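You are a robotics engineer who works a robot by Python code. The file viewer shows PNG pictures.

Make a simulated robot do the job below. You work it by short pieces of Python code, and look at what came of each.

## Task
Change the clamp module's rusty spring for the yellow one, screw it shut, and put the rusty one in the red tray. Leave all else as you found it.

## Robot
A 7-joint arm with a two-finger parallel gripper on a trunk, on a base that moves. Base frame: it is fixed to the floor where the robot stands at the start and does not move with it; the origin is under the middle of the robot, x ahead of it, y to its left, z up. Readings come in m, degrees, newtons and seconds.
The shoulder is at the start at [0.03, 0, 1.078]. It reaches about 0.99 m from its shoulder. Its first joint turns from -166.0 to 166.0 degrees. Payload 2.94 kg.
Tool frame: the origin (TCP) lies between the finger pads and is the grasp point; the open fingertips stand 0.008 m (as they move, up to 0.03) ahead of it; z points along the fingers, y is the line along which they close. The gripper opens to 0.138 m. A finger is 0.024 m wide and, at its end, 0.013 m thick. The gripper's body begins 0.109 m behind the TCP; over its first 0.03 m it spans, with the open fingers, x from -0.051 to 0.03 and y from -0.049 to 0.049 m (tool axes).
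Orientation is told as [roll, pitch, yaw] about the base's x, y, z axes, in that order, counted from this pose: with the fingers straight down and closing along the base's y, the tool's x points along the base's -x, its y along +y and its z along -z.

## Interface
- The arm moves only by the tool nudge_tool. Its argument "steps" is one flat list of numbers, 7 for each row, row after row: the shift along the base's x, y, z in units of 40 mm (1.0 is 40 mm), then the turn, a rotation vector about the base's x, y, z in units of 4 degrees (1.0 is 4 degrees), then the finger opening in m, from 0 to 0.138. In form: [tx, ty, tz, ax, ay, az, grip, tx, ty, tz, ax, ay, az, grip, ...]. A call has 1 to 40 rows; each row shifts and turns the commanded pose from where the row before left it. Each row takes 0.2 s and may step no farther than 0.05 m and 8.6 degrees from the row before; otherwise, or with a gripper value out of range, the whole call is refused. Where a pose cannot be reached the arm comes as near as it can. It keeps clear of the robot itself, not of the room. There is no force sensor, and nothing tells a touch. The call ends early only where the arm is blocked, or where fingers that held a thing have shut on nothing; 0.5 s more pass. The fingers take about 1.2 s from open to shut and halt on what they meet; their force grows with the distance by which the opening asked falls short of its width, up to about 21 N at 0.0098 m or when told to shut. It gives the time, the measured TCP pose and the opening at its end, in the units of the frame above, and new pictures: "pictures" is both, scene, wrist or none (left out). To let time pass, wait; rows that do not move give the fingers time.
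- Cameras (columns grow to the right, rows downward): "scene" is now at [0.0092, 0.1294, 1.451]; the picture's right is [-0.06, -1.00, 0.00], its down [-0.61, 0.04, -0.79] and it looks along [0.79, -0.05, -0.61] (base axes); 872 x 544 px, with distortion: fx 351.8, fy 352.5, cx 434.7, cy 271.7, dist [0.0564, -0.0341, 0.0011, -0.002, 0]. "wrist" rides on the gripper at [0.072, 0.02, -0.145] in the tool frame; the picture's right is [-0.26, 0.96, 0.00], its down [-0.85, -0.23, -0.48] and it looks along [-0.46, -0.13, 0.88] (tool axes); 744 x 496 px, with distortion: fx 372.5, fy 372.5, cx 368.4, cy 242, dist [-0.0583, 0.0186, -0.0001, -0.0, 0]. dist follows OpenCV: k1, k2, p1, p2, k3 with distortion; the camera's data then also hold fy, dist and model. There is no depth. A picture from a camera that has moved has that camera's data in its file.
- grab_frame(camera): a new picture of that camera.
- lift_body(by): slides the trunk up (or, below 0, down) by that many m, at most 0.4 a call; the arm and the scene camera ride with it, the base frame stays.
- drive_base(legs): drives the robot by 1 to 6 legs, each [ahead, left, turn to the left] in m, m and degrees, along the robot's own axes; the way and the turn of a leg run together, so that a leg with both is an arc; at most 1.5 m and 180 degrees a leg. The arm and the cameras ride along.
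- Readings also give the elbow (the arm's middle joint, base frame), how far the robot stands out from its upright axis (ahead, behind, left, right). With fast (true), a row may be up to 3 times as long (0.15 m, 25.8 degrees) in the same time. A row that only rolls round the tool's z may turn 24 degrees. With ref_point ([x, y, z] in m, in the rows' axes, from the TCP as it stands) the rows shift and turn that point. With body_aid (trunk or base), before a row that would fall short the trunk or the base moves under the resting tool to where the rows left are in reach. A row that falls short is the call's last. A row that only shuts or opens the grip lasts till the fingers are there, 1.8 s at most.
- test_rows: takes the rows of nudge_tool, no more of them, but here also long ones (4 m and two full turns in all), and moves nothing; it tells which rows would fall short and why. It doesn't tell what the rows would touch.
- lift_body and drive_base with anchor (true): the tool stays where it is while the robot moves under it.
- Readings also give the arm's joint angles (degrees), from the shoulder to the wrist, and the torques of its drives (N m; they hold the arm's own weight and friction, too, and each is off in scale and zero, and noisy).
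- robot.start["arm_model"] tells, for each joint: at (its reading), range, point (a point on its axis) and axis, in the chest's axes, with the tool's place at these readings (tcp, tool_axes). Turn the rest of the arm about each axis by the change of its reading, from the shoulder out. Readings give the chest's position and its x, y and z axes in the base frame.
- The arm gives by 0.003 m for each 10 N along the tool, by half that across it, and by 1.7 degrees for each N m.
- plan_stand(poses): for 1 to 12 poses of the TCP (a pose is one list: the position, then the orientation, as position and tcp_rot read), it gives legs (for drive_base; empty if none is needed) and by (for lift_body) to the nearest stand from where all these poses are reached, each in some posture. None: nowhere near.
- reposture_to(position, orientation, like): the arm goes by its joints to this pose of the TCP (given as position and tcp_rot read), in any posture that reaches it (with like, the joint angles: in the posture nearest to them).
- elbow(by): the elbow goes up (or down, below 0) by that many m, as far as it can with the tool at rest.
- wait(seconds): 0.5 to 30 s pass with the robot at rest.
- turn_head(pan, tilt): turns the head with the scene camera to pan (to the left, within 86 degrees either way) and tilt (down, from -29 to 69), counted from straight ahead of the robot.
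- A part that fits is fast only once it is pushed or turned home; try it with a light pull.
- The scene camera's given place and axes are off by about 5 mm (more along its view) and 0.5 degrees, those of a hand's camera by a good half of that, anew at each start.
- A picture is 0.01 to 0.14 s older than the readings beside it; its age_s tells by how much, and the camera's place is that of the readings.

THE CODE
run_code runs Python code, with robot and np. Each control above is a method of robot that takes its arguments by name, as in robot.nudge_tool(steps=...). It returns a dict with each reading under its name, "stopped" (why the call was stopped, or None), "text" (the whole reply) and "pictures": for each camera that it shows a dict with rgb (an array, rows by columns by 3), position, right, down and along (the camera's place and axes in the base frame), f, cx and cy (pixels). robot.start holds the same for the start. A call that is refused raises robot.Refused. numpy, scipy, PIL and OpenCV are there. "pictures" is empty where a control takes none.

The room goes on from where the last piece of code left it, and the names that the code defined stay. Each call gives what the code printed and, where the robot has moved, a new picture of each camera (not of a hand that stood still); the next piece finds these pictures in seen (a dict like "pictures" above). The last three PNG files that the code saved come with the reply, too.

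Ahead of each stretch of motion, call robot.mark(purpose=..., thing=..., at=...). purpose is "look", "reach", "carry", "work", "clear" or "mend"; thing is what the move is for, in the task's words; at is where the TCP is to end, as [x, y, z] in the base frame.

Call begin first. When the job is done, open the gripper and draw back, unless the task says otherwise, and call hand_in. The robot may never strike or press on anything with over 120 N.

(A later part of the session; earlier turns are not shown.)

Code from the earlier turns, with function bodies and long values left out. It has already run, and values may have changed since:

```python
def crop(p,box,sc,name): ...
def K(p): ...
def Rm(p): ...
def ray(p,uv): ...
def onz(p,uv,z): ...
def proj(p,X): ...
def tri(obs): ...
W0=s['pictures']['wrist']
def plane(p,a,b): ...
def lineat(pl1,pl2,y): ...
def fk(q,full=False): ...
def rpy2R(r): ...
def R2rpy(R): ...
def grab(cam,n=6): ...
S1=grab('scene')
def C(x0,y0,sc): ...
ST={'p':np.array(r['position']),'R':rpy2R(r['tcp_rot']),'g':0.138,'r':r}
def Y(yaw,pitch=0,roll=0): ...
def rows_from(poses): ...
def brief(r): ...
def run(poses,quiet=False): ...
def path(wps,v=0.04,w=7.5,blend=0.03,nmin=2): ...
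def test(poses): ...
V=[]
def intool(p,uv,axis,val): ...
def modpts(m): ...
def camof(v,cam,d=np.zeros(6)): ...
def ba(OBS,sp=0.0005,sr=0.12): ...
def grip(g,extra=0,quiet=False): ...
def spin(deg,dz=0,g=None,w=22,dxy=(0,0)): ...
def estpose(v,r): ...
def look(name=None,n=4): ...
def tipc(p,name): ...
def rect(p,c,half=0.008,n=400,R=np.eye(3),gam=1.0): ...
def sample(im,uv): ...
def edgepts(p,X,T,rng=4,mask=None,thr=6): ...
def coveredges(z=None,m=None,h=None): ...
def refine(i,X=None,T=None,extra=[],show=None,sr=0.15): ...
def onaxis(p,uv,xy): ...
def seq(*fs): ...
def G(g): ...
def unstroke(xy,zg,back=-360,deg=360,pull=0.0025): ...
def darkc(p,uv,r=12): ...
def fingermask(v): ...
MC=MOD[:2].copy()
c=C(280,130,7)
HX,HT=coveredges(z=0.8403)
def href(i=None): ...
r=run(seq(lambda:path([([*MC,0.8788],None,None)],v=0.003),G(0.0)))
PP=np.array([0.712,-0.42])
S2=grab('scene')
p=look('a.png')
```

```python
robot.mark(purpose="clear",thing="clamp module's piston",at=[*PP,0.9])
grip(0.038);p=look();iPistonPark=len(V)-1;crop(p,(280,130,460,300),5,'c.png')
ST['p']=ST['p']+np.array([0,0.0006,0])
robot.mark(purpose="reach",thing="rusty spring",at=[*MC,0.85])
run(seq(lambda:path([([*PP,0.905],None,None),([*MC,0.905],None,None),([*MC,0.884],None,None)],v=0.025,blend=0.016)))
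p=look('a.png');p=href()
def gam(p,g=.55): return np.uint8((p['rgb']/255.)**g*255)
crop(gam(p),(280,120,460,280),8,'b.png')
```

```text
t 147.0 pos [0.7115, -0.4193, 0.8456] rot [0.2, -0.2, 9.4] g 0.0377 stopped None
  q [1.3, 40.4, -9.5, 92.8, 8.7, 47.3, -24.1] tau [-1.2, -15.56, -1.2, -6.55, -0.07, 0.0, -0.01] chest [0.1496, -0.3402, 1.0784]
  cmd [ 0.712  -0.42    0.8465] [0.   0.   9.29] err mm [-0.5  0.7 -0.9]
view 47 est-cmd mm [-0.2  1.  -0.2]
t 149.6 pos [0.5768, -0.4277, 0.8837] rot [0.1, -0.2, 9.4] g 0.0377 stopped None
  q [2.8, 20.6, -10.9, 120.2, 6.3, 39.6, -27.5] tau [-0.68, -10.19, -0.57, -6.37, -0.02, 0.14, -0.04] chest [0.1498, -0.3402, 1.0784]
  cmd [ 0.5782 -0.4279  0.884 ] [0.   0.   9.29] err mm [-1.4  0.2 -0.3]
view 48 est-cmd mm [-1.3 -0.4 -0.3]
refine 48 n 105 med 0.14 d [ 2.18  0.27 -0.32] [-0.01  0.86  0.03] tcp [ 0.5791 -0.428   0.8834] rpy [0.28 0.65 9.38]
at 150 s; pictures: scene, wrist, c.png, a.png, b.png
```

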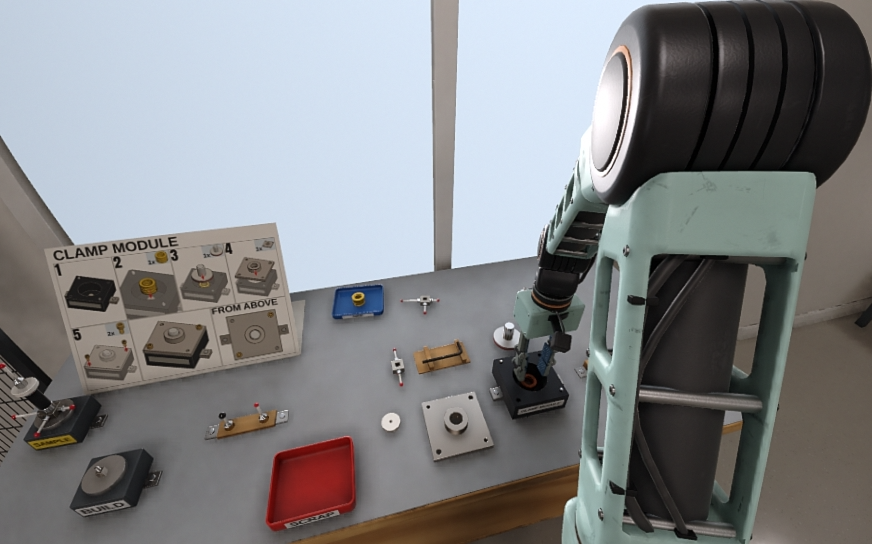

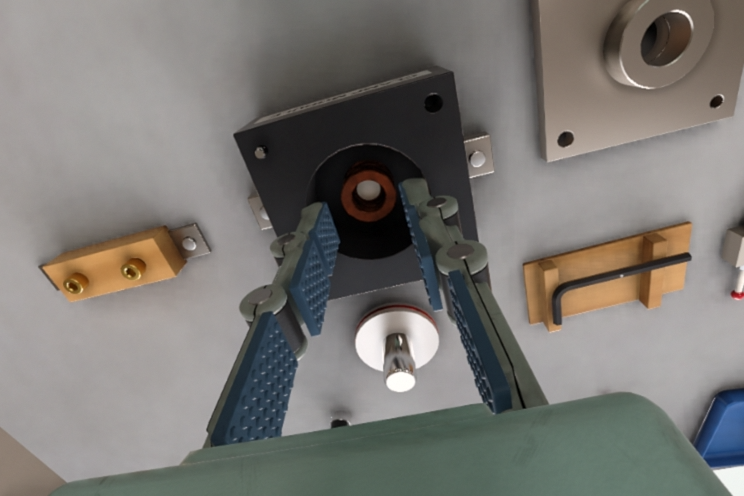

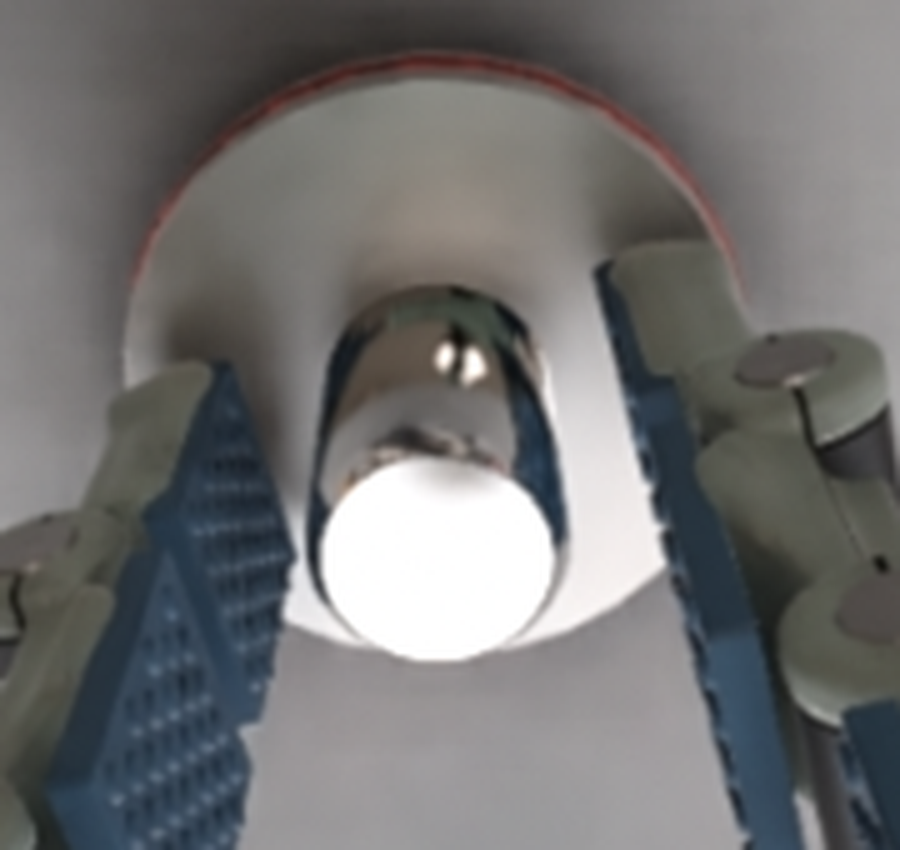

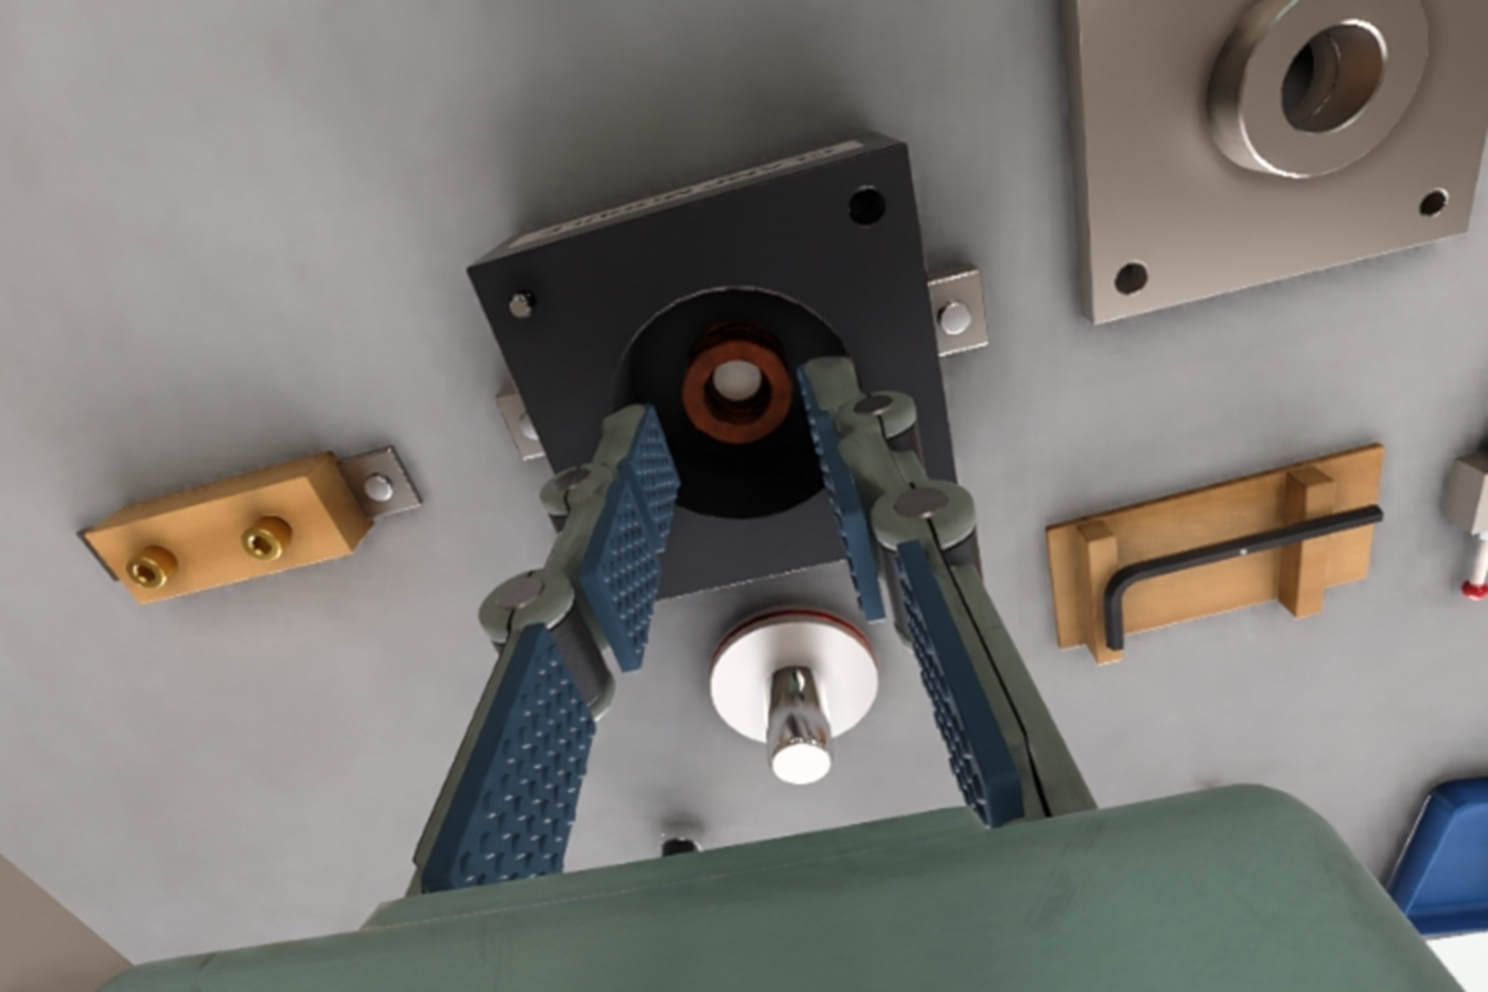

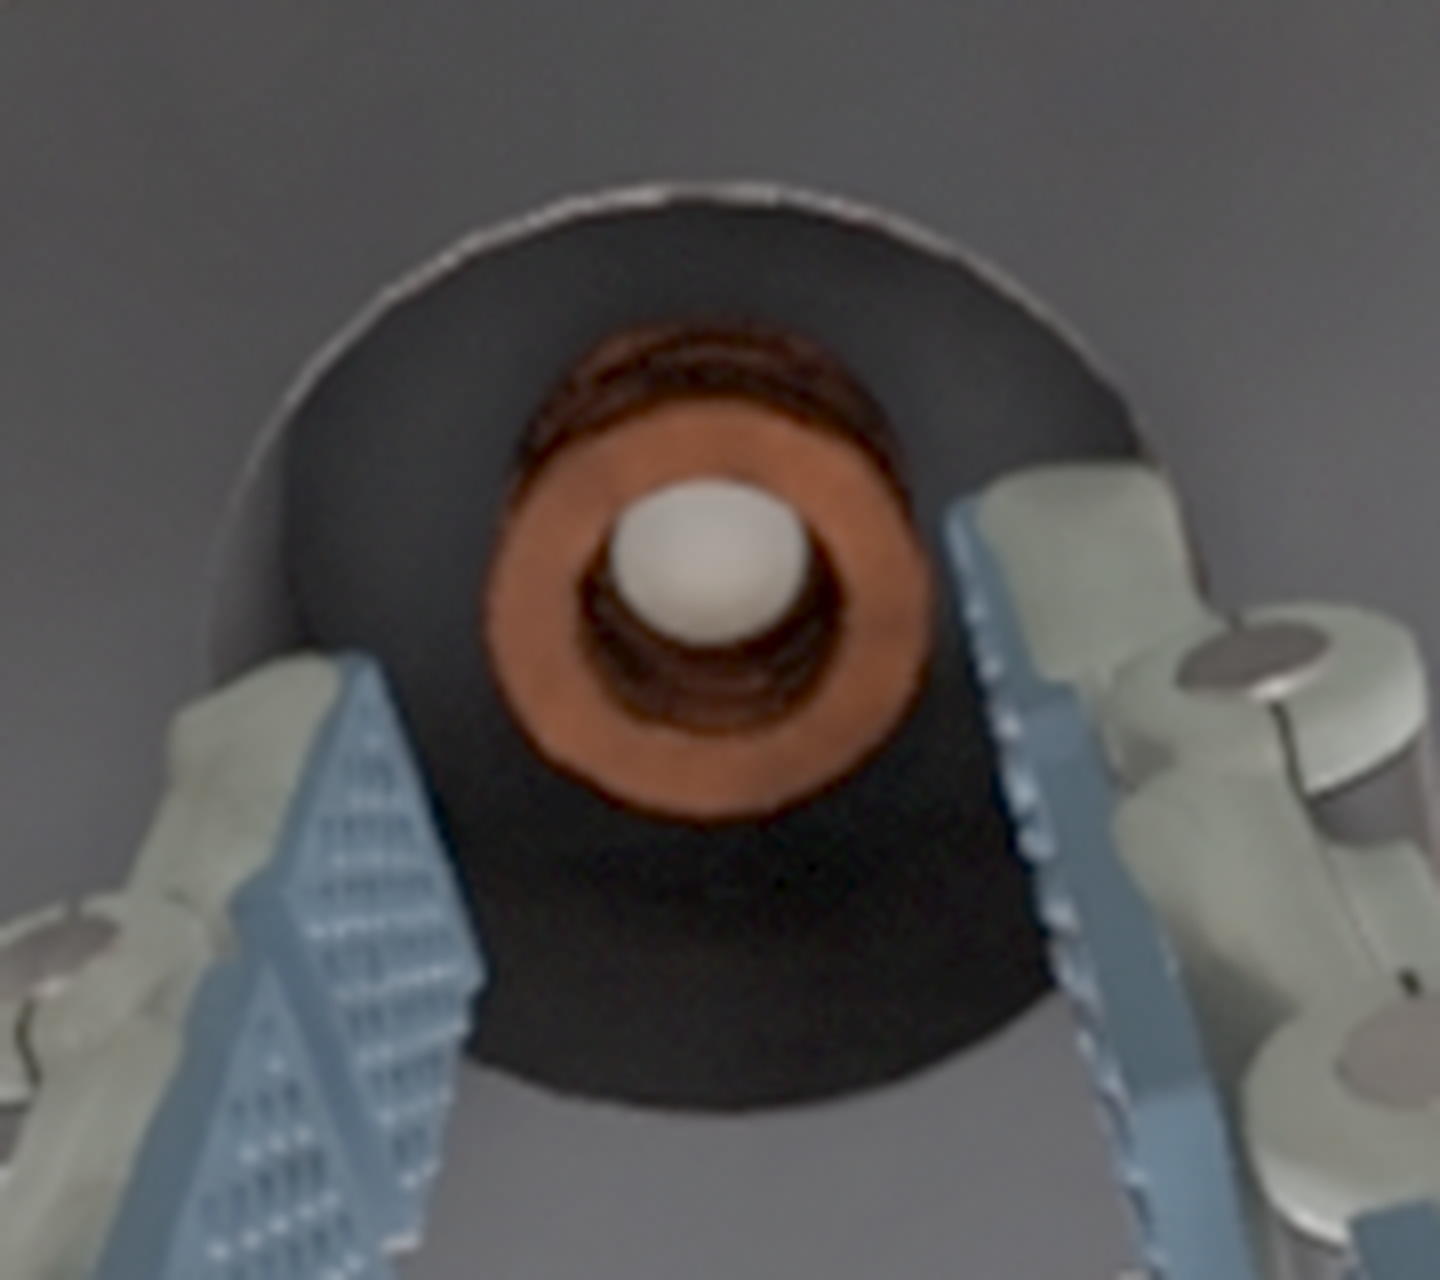

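```python
HX,HT=coveredges(z=0.8403);keep=np.r_[0:80,120:160];HX,HT=HX[keep],HT[keep]
p=href();c=C(280,120,8)
def fitc(P):
    P=np.array(P)[:,:2];A=np.c_[2*P,np.ones(len(P))];x=np.linalg.lstsq(A,(P**2).sum(1),rcond=None)[0];return x[:2],2*np.sqrt(x[2]+x[:2]@x[:2])
bore=[(715,198),(500,243),(380,310),(290,415),(215,600),(500,1068),(720,1112),(930,1072),(1040,1003),(1120,400),(1000,285),(880,225)]
print('bore',fitc([onz(p,c(*u),0.8403) for u in bore]))
od=[(710,397),(560,452),(484,615),(548,762),(712,822),(862,768),(937,612),(868,452)];idd=[(710,474),(577,605),(712,737),(848,605)]
for z in(.826,.828,.830):print(z,'spring',fitc([onz(p,c(*u),z) for u in od]),fitc([onz(p,c(*u),z) for u in idd]))
print('bottom edge',onaxis(p,c(715,315),MC-0.0167*np.array([np.cos(np.radians(-6)),np.sin(np.radians(-6))])))
print('post',onaxis(p,c(710,550),MC),np.linalg.norm(onz(p,c(612,550),.816)-onz(p,c(808,550),.816)))
for u in [(1160,475),(1100,462),(1030,465),(1200,615),(175,715),(240,675),(300,652),(130,890)]:
    print(u,intool(p,c(*u),2,0.029),intool(p,c(*u),2,0.02),intool(p,c(*u),0,0.008))
print('knuckle',intool(p,c(1253,660),0,0.013),intool(p,c(1428,700),0,0.010))
crop(W0,(500,150,640,270),9,'a.png');crop(W0,(130,230,260,350),9,'b.png')
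S2=grab('scene');crop(gam(S2,.7),(490,320,590,420),10,'c.png')
```

```text
refine 48 n 70 med 0.11 d [0.37 0.06 0.2 ] [ 0.   -0.01  0.01] tcp [ 0.5773 -0.4282  0.8839] rpy [ 0.15 -0.21  9.36]
bore (array([ 0.5789, -0.4278]), np.float64(0.06774296074593378))
0.826 spring (array([ 0.5791, -0.4278]), np.float64(0.033092817343957186)) (array([ 0.5785, -0.4276]), np.float64(0.020032900314524538))
0.828 spring (array([ 0.5783, -0.4277]), np.float64(0.032765893987528376)) (array([ 0.5777, -0.4275]), np.float64(0.019834995647144957))
0.83 spring (array([ 0.5775, -0.4276]), np.float64(0.03243897063108897)) (array([ 0.5769, -0.4274]), np.float64(0.019637090979696403))
bottom edge (np.float64(0.80931), array([0.04, 0.49]))
post (np.float64(0.81452), array([0.02, 0.17])) 0.01478147529184617
(1160, 475) [0.0112 0.0319 0.029 ] [0.0146 0.0313 0.02  ] [0.008  0.0324 0.0377]
(1100, 462) [0.013  0.0285 0.029 ] [0.0162 0.0281 0.02  ] [0.008  0.0291 0.0428]
(1030, 465) [0.0139 0.0243 0.029 ] [0.0171 0.0242 0.02  ] [0.008  0.0247 0.0455]
(1200, 615) [0.0016 0.0325 0.029 ] [0.0054 0.0319 0.02  ] [0.008  0.0315 0.014 ]
(175, 715) [ 0.0119 -0.0315  0.029 ] [ 0.0152 -0.0288  0.02  ] [ 0.008  -0.0347  0.0395]
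(240, 675) [ 0.0134 -0.0266  0.029 ] [ 0.0166 -0.0242  0.02  ] [ 0.008  -0.0307  0.044 ]
(300, 652) [ 0.0139 -0.0225  0.029 ] [ 0.0171 -0.0202  0.02  ] [ 0.008  -0.0266  0.0454]
(130, 890) [ 0.0009 -0.0386  0.029 ] [ 0.0048 -0.0356  0.02  ] [ 0.008  -0.033   0.0125]
knuckle [ 0.013   0.0324 -0.0049] [ 0.01    0.0402 -0.008 ]
at 150 s; pictures: a.png, b.png, c.png
```

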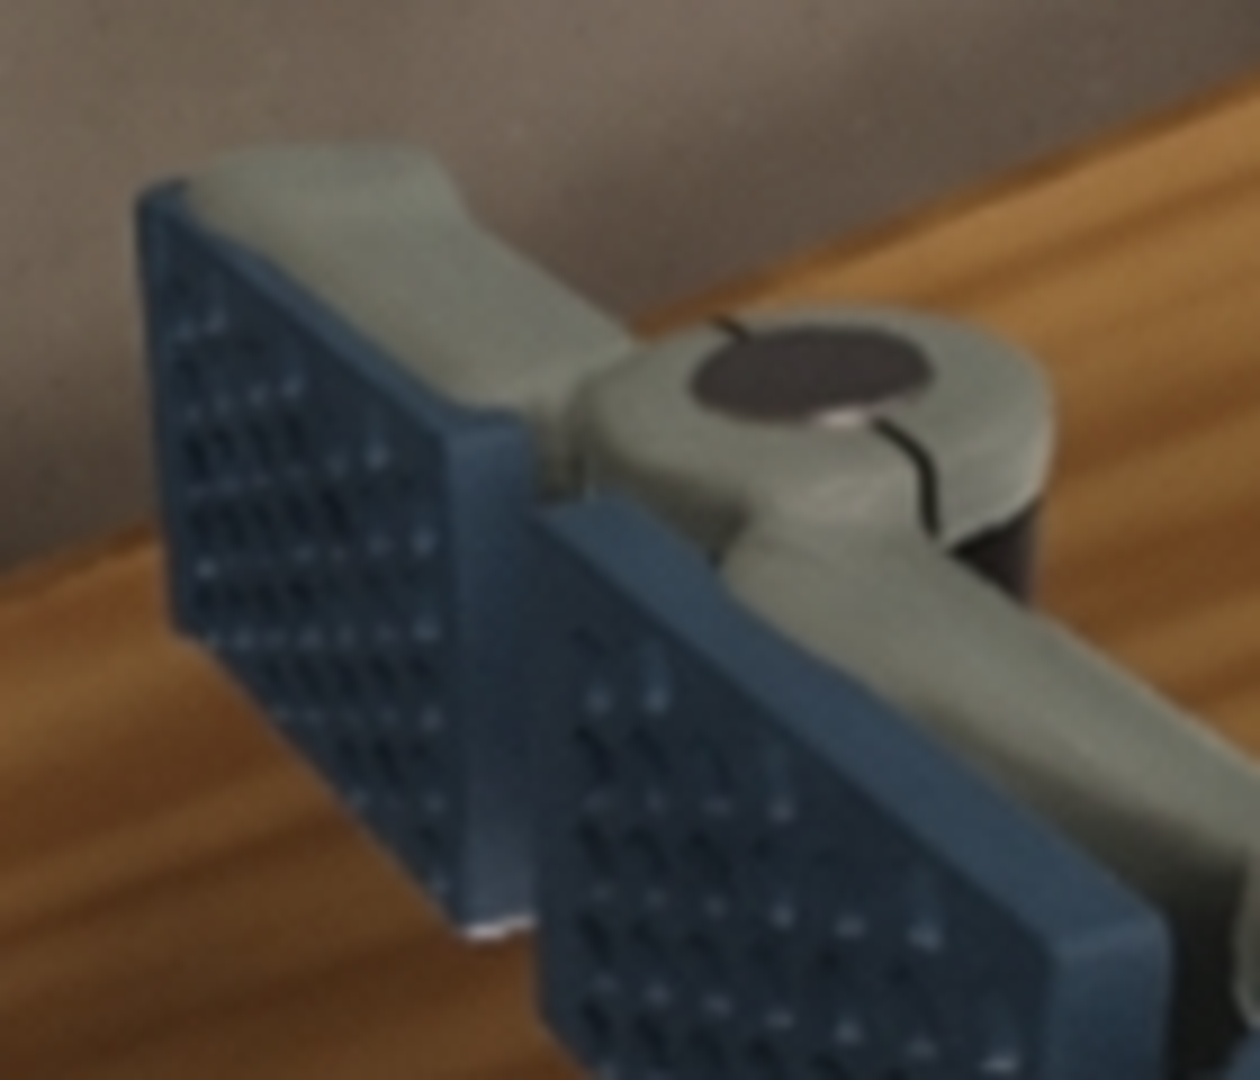

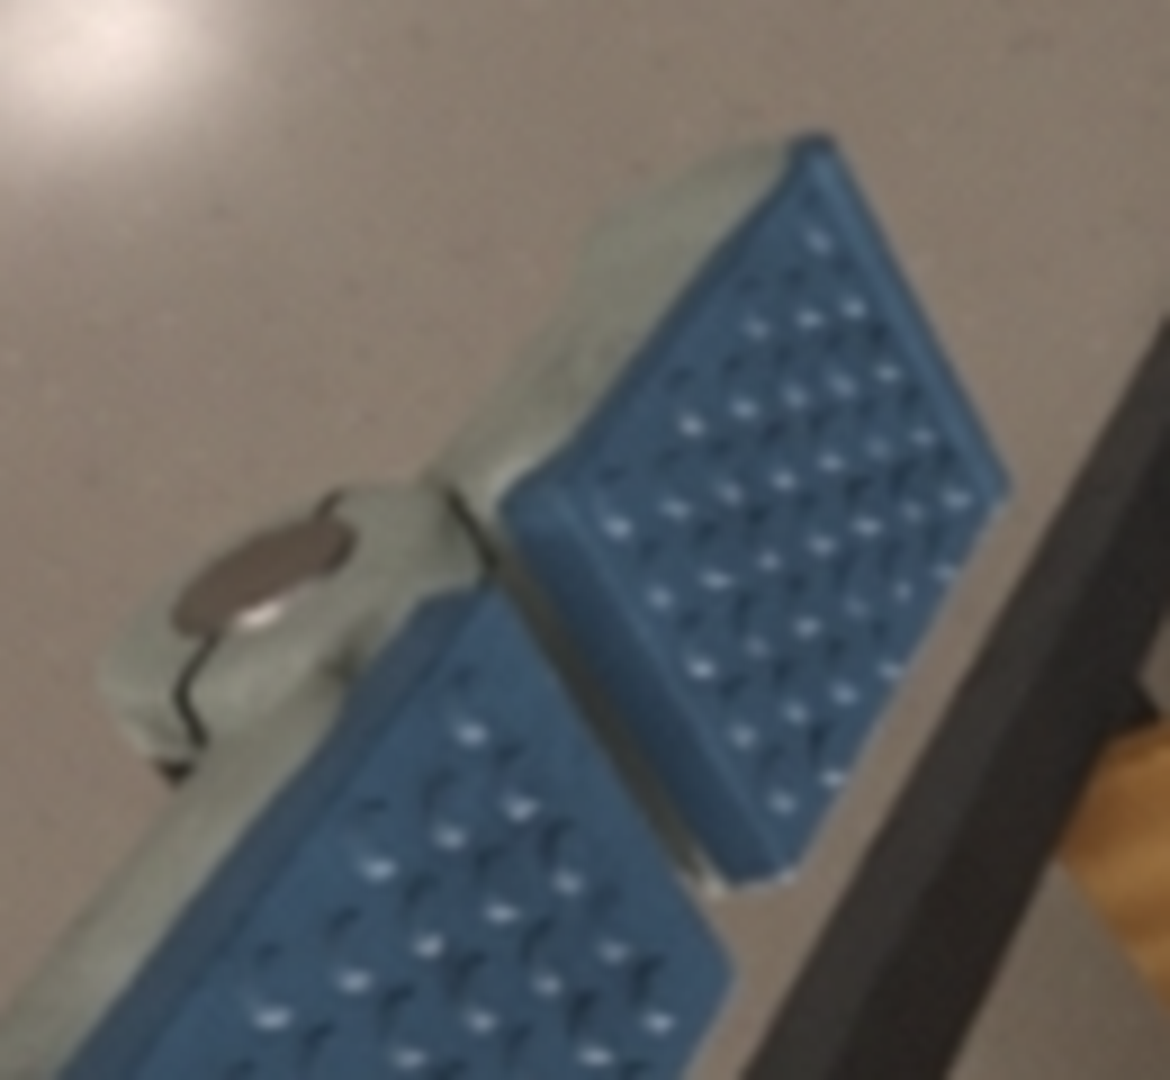

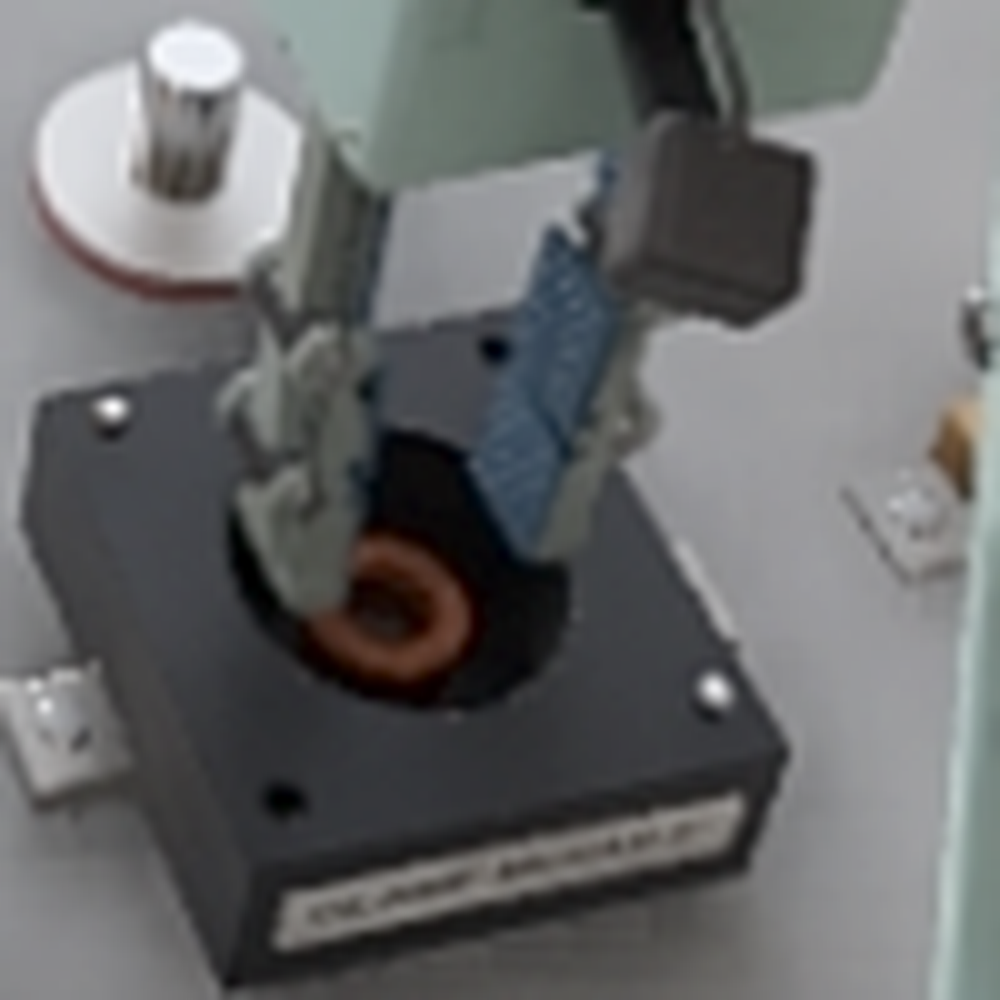

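```python
BC=np.array([0.5785,-0.4278])
run([(q,R_,0.035) for q,R_,_ in path([([*BC,0.8735],None,None)],v=0.004)])
p=look();p=href();crop(gam(p),(280,120,460,280),8,'b.png')
print('tip centre',p['tp']+p['tR']@[0,0,.03])
```

```text
t 150.7 pos [0.5791, -0.4276, 0.8741] rot [0.2, -0.2, 9.4] g 0.0345 stopped None
  q [0.5, 22.1, -13.3, 120.3, 8.4, 38.3, -29.2] tau [-0.68, -10.5, -0.54, -5.76, 0.04, 0.03, -0.06] chest [0.1497, -0.3402, 1.0785]
  cmd [ 0.5785 -0.4278  0.8735] [0.   0.   9.29] err mm [0.6 0.2 0.6]
view 49 est-cmd mm [-0.2  0.2  0.3]
refine 49 n 66 med 0.11 d [0.32 0.09 0.5 ] [-0.   -0.   -0.01] tcp [ 0.5786 -0.4276  0.8743] rpy [ 0.23 -0.18  9.36]
tip centre [ 0.5787 -0.4274  0.8443]
at 151 s; pictures: scene, wrist, b.png
```

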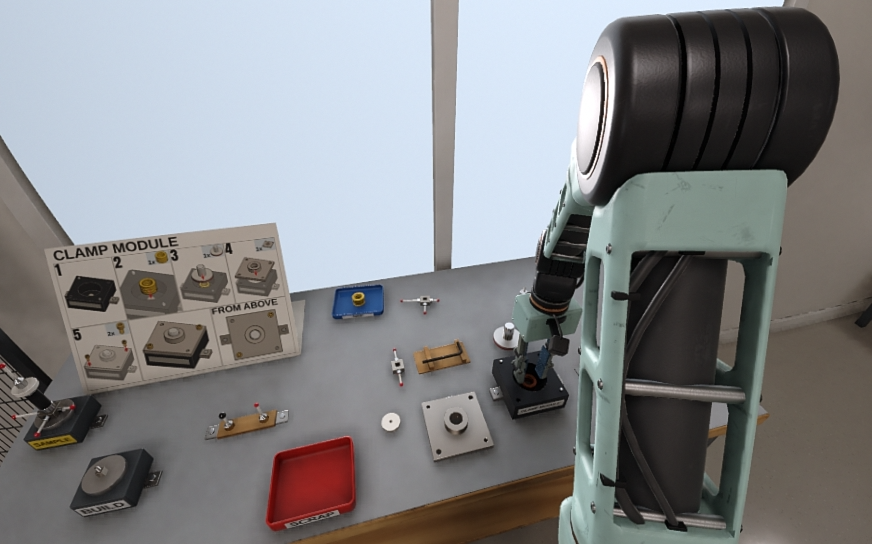

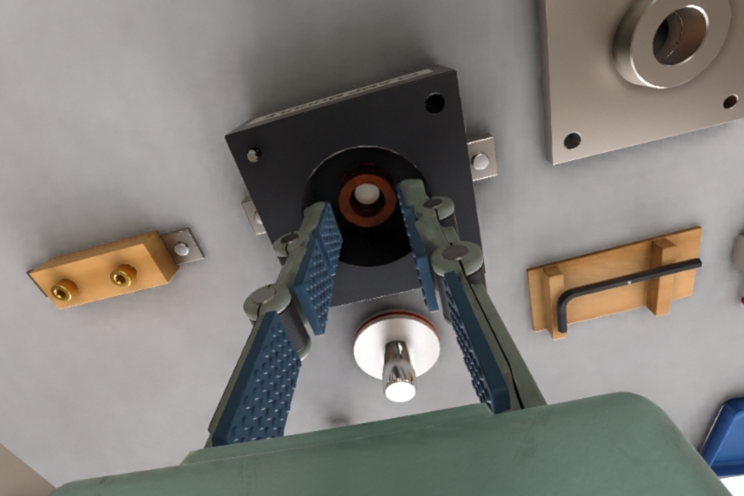

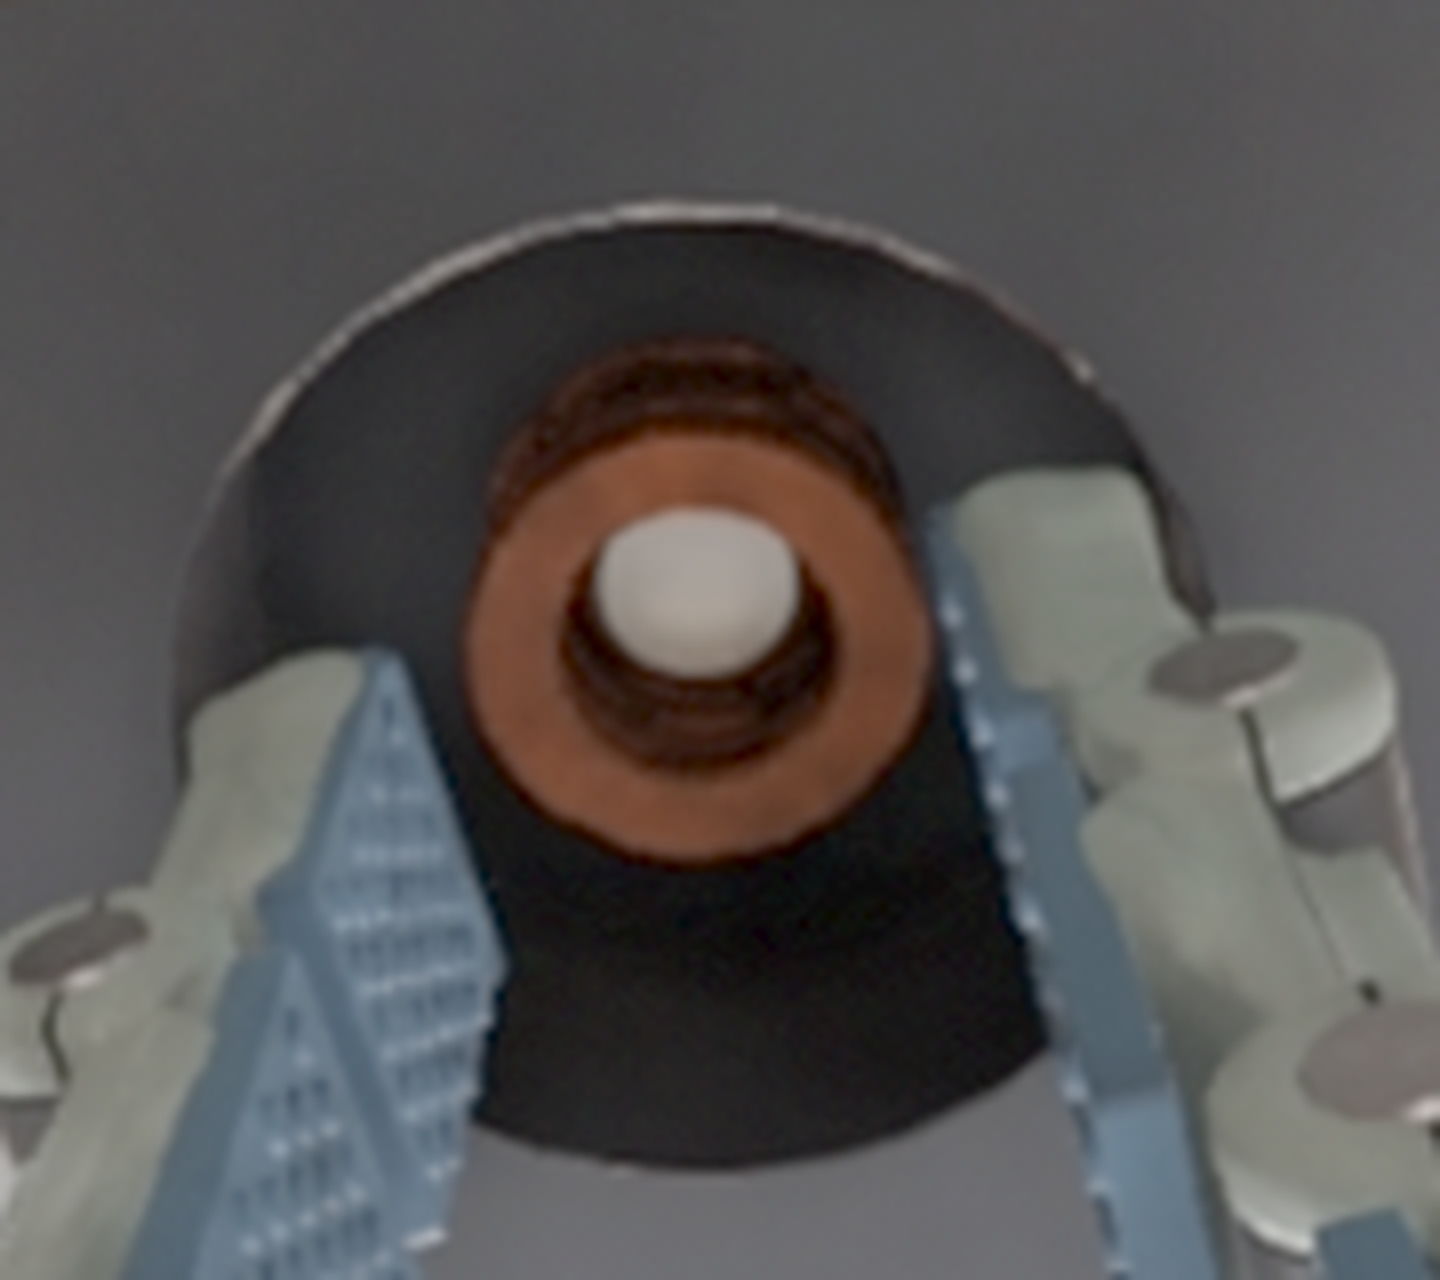

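```python
r=run(path([([BC[0],BC[1]-0.0003,0.852],None,None)],v=0.004))
p=look();p=href();crop(gam(p),(280,120,460,280),8,'b.png')
print('tip centre',p['tp']+p['tR']@[0,0,.03])
```

```text
t 152.6 pos [0.5768, -0.4275, 0.8524] rot [0.2, -0.2, 9.3] g 0.0341 stopped None
  q [1.4, 24.7, -12.5, 121.0, 9.5, 35.0, -30.2] tau [-1.18, -10.32, -0.01, -4.81, 0.21, 0.2, -0.08] chest [0.1496, -0.3404, 1.0785]
  cmd [ 0.5785 -0.4281  0.852 ] [0.   0.   9.29] err mm [-1.7  0.6  0.4]
view 50 est-cmd mm [-1.4  0.3  0.3]
refine 50 n 79 med 0.13 d [0.26 0.06 0.3 ] [-0.    0.01 -0.03] tcp [ 0.5773 -0.4277  0.8526] rpy [ 0.16 -0.18  9.31]
tip centre [ 0.5774 -0.4276  0.8226]
at 153 s; pictures: scene, wrist, b.png
```

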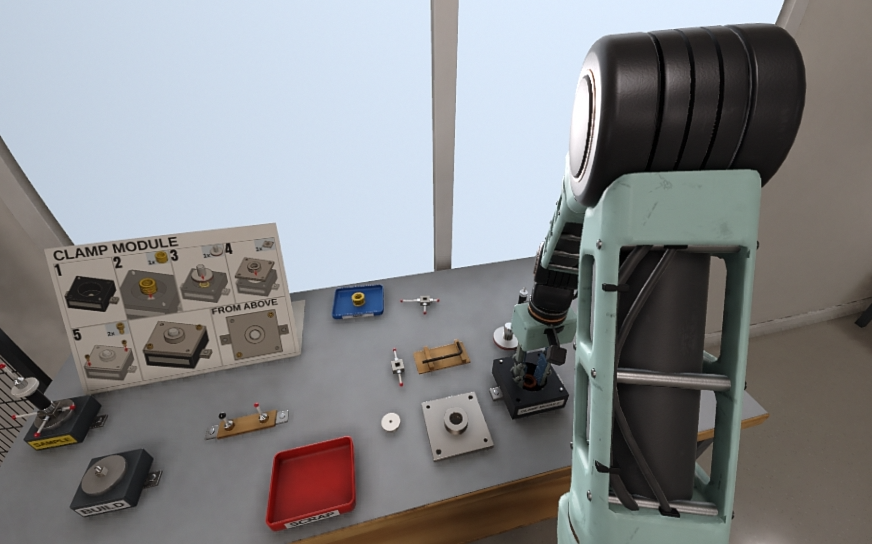

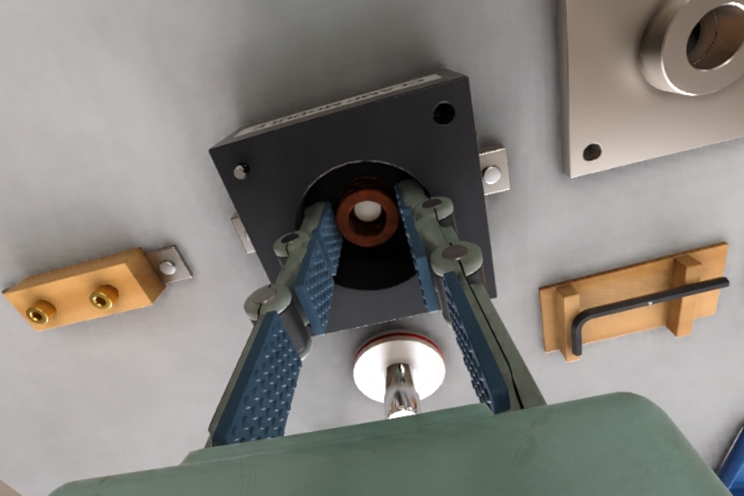

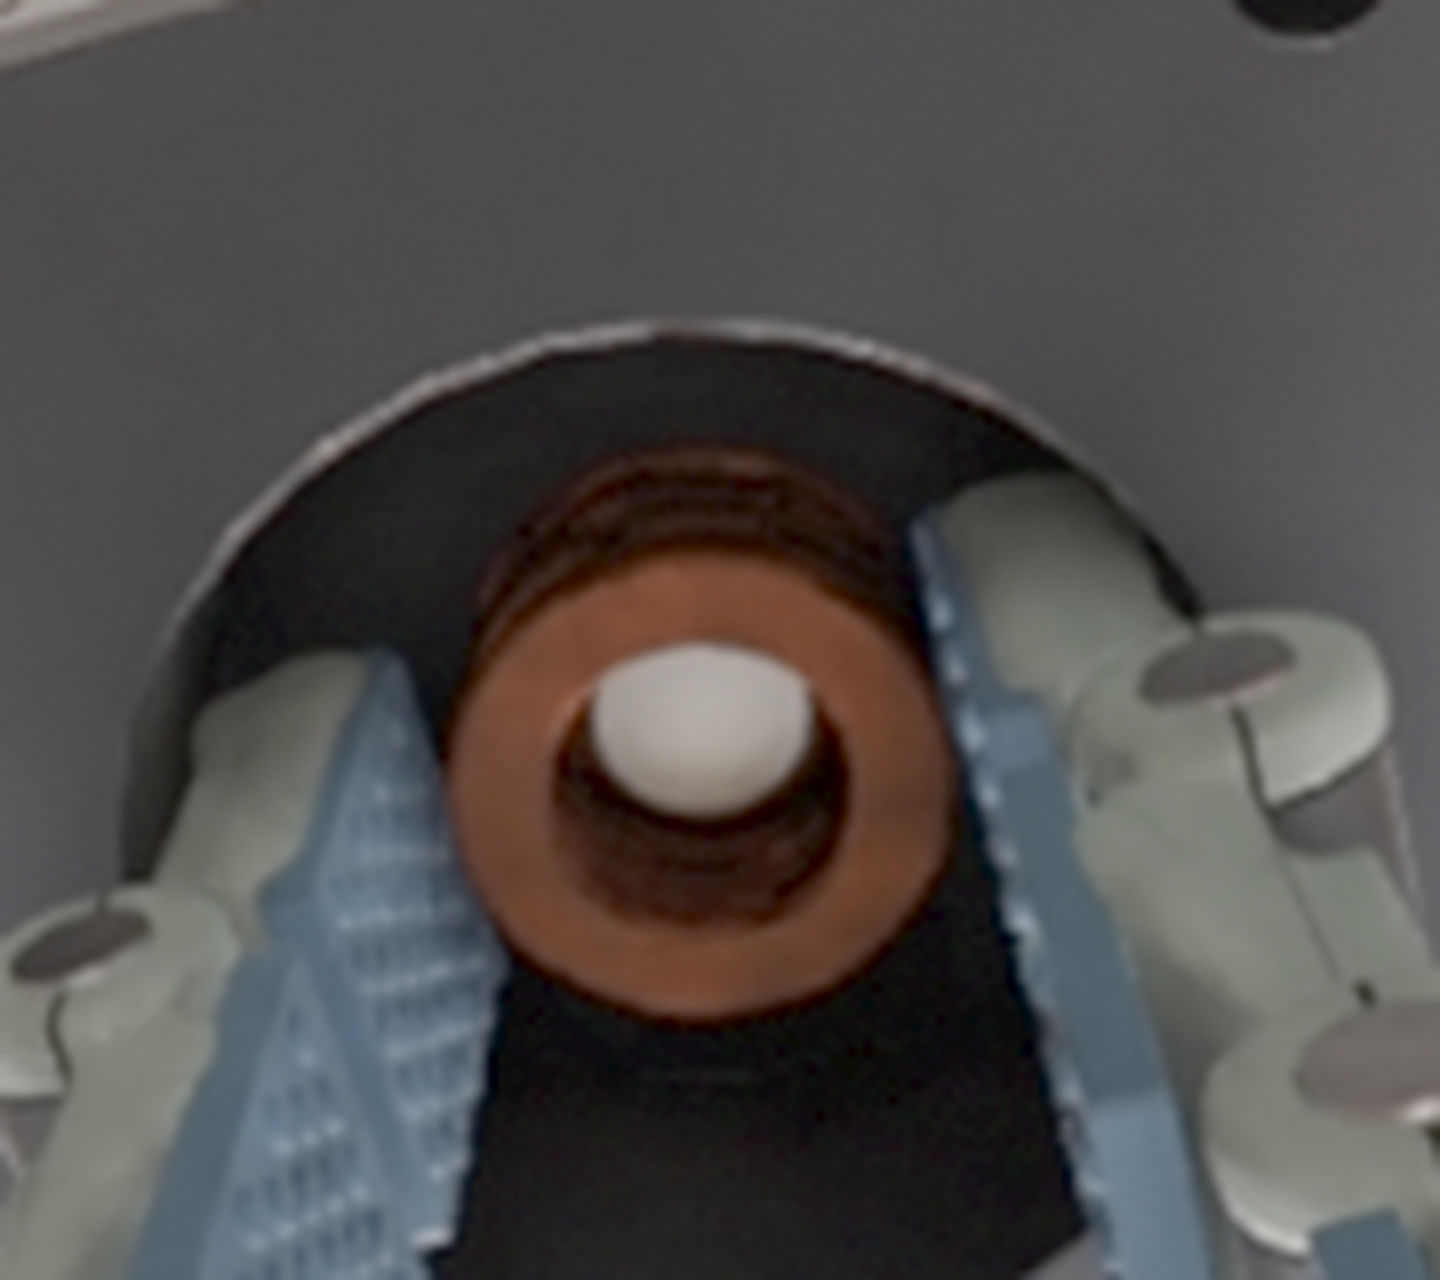

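```python
r=run(seq(lambda:path([([BC[0]+0.0005,BC[1]-0.0005,0.849],None,None)],v=0.003),G(0.0)))
p=look();p=href();crop(gam(p),(280,120,460,280),8,'b.png');iSpringRef=len(V)-1
assert 0.028<r['grip_width']<0.0345
print('red',[onz(S1,u,0.825) for u in[(275,451),(353,436),(356,503),(266,525)]],onz(S1,(314,484),0.80))
print('module by scene',onz(S1,C(480,330,8)(420,279),0.8765))
robot.mark(purpose="carry",thing="rusty spring to the red tray",at=[0.435,-0.04,0.842])
run(path([([BC[0],BC[1]-0.0003,0.90],None,None)],v=0.009))
p=look('a.png');p=href()
```

```text
t 154.4 pos [0.5796, -0.4264, 0.8487] rot [0.0, -0.1, 9.1] g 0.0322 stopped None
  q [1.0, 25.4, -12.6, 120.6, 9.3, 34.9, -29.5] tau [-0.68, -10.7, -0.67, -5.88, 0.05, 0.11, -0.07] chest [0.1496, -0.3403, 1.0785]
  cmd [ 0.579  -0.4283  0.849 ] [0.   0.   9.29] err mm [ 0.6  1.9 -0.3]
view 51 est-cmd mm [0.9 1.5 0.1]
refine 51 n 79 med 0.12 d [-1.15 -0.5   0.29] [-0.03  0.03  0.02] tcp [ 0.5787 -0.4273  0.8494] rpy [ 0.03 -0.    9.12]
red [array([0.4831, 0.0441, 0.825 ]), array([ 0.4988, -0.087 ,  0.825 ]), array([ 0.3921, -0.1046,  0.825 ]), array([0.3734, 0.0254, 0.825 ])] [ 0.4352 -0.0269  0.8   ]
module by scene [ 0.5917 -0.4347  0.8765]
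t 156.3 pos [0.577, -0.4268, 0.9013] rot [-0.1, -0.1, 9.1] g 0.0322 stopped None
  q [-0.3, 18.8, -14.0, 119.3, 6.6, 42.5, -27.2] tau [-0.82, -9.98, -0.85, -6.79, -0.08, 0.12, 0.03] chest [0.1496, -0.3402, 1.0785]
  cmd [ 0.5785 -0.4281  0.9   ] [0.   0.   9.29] err mm [-1.5  1.3  1.3]
view 52 est-cmd mm [-0.8  0.7  1.4]
refine 52 n 75 med 0.12 d [ 0.04 -0.02  0.49] [-0.01  0.   -0.01] tcp [ 0.5777 -0.4274  0.9019] rpy [-0.06 -0.03  9.16]
at 156 s; pictures: scene, wrist, b.png, a.png
```

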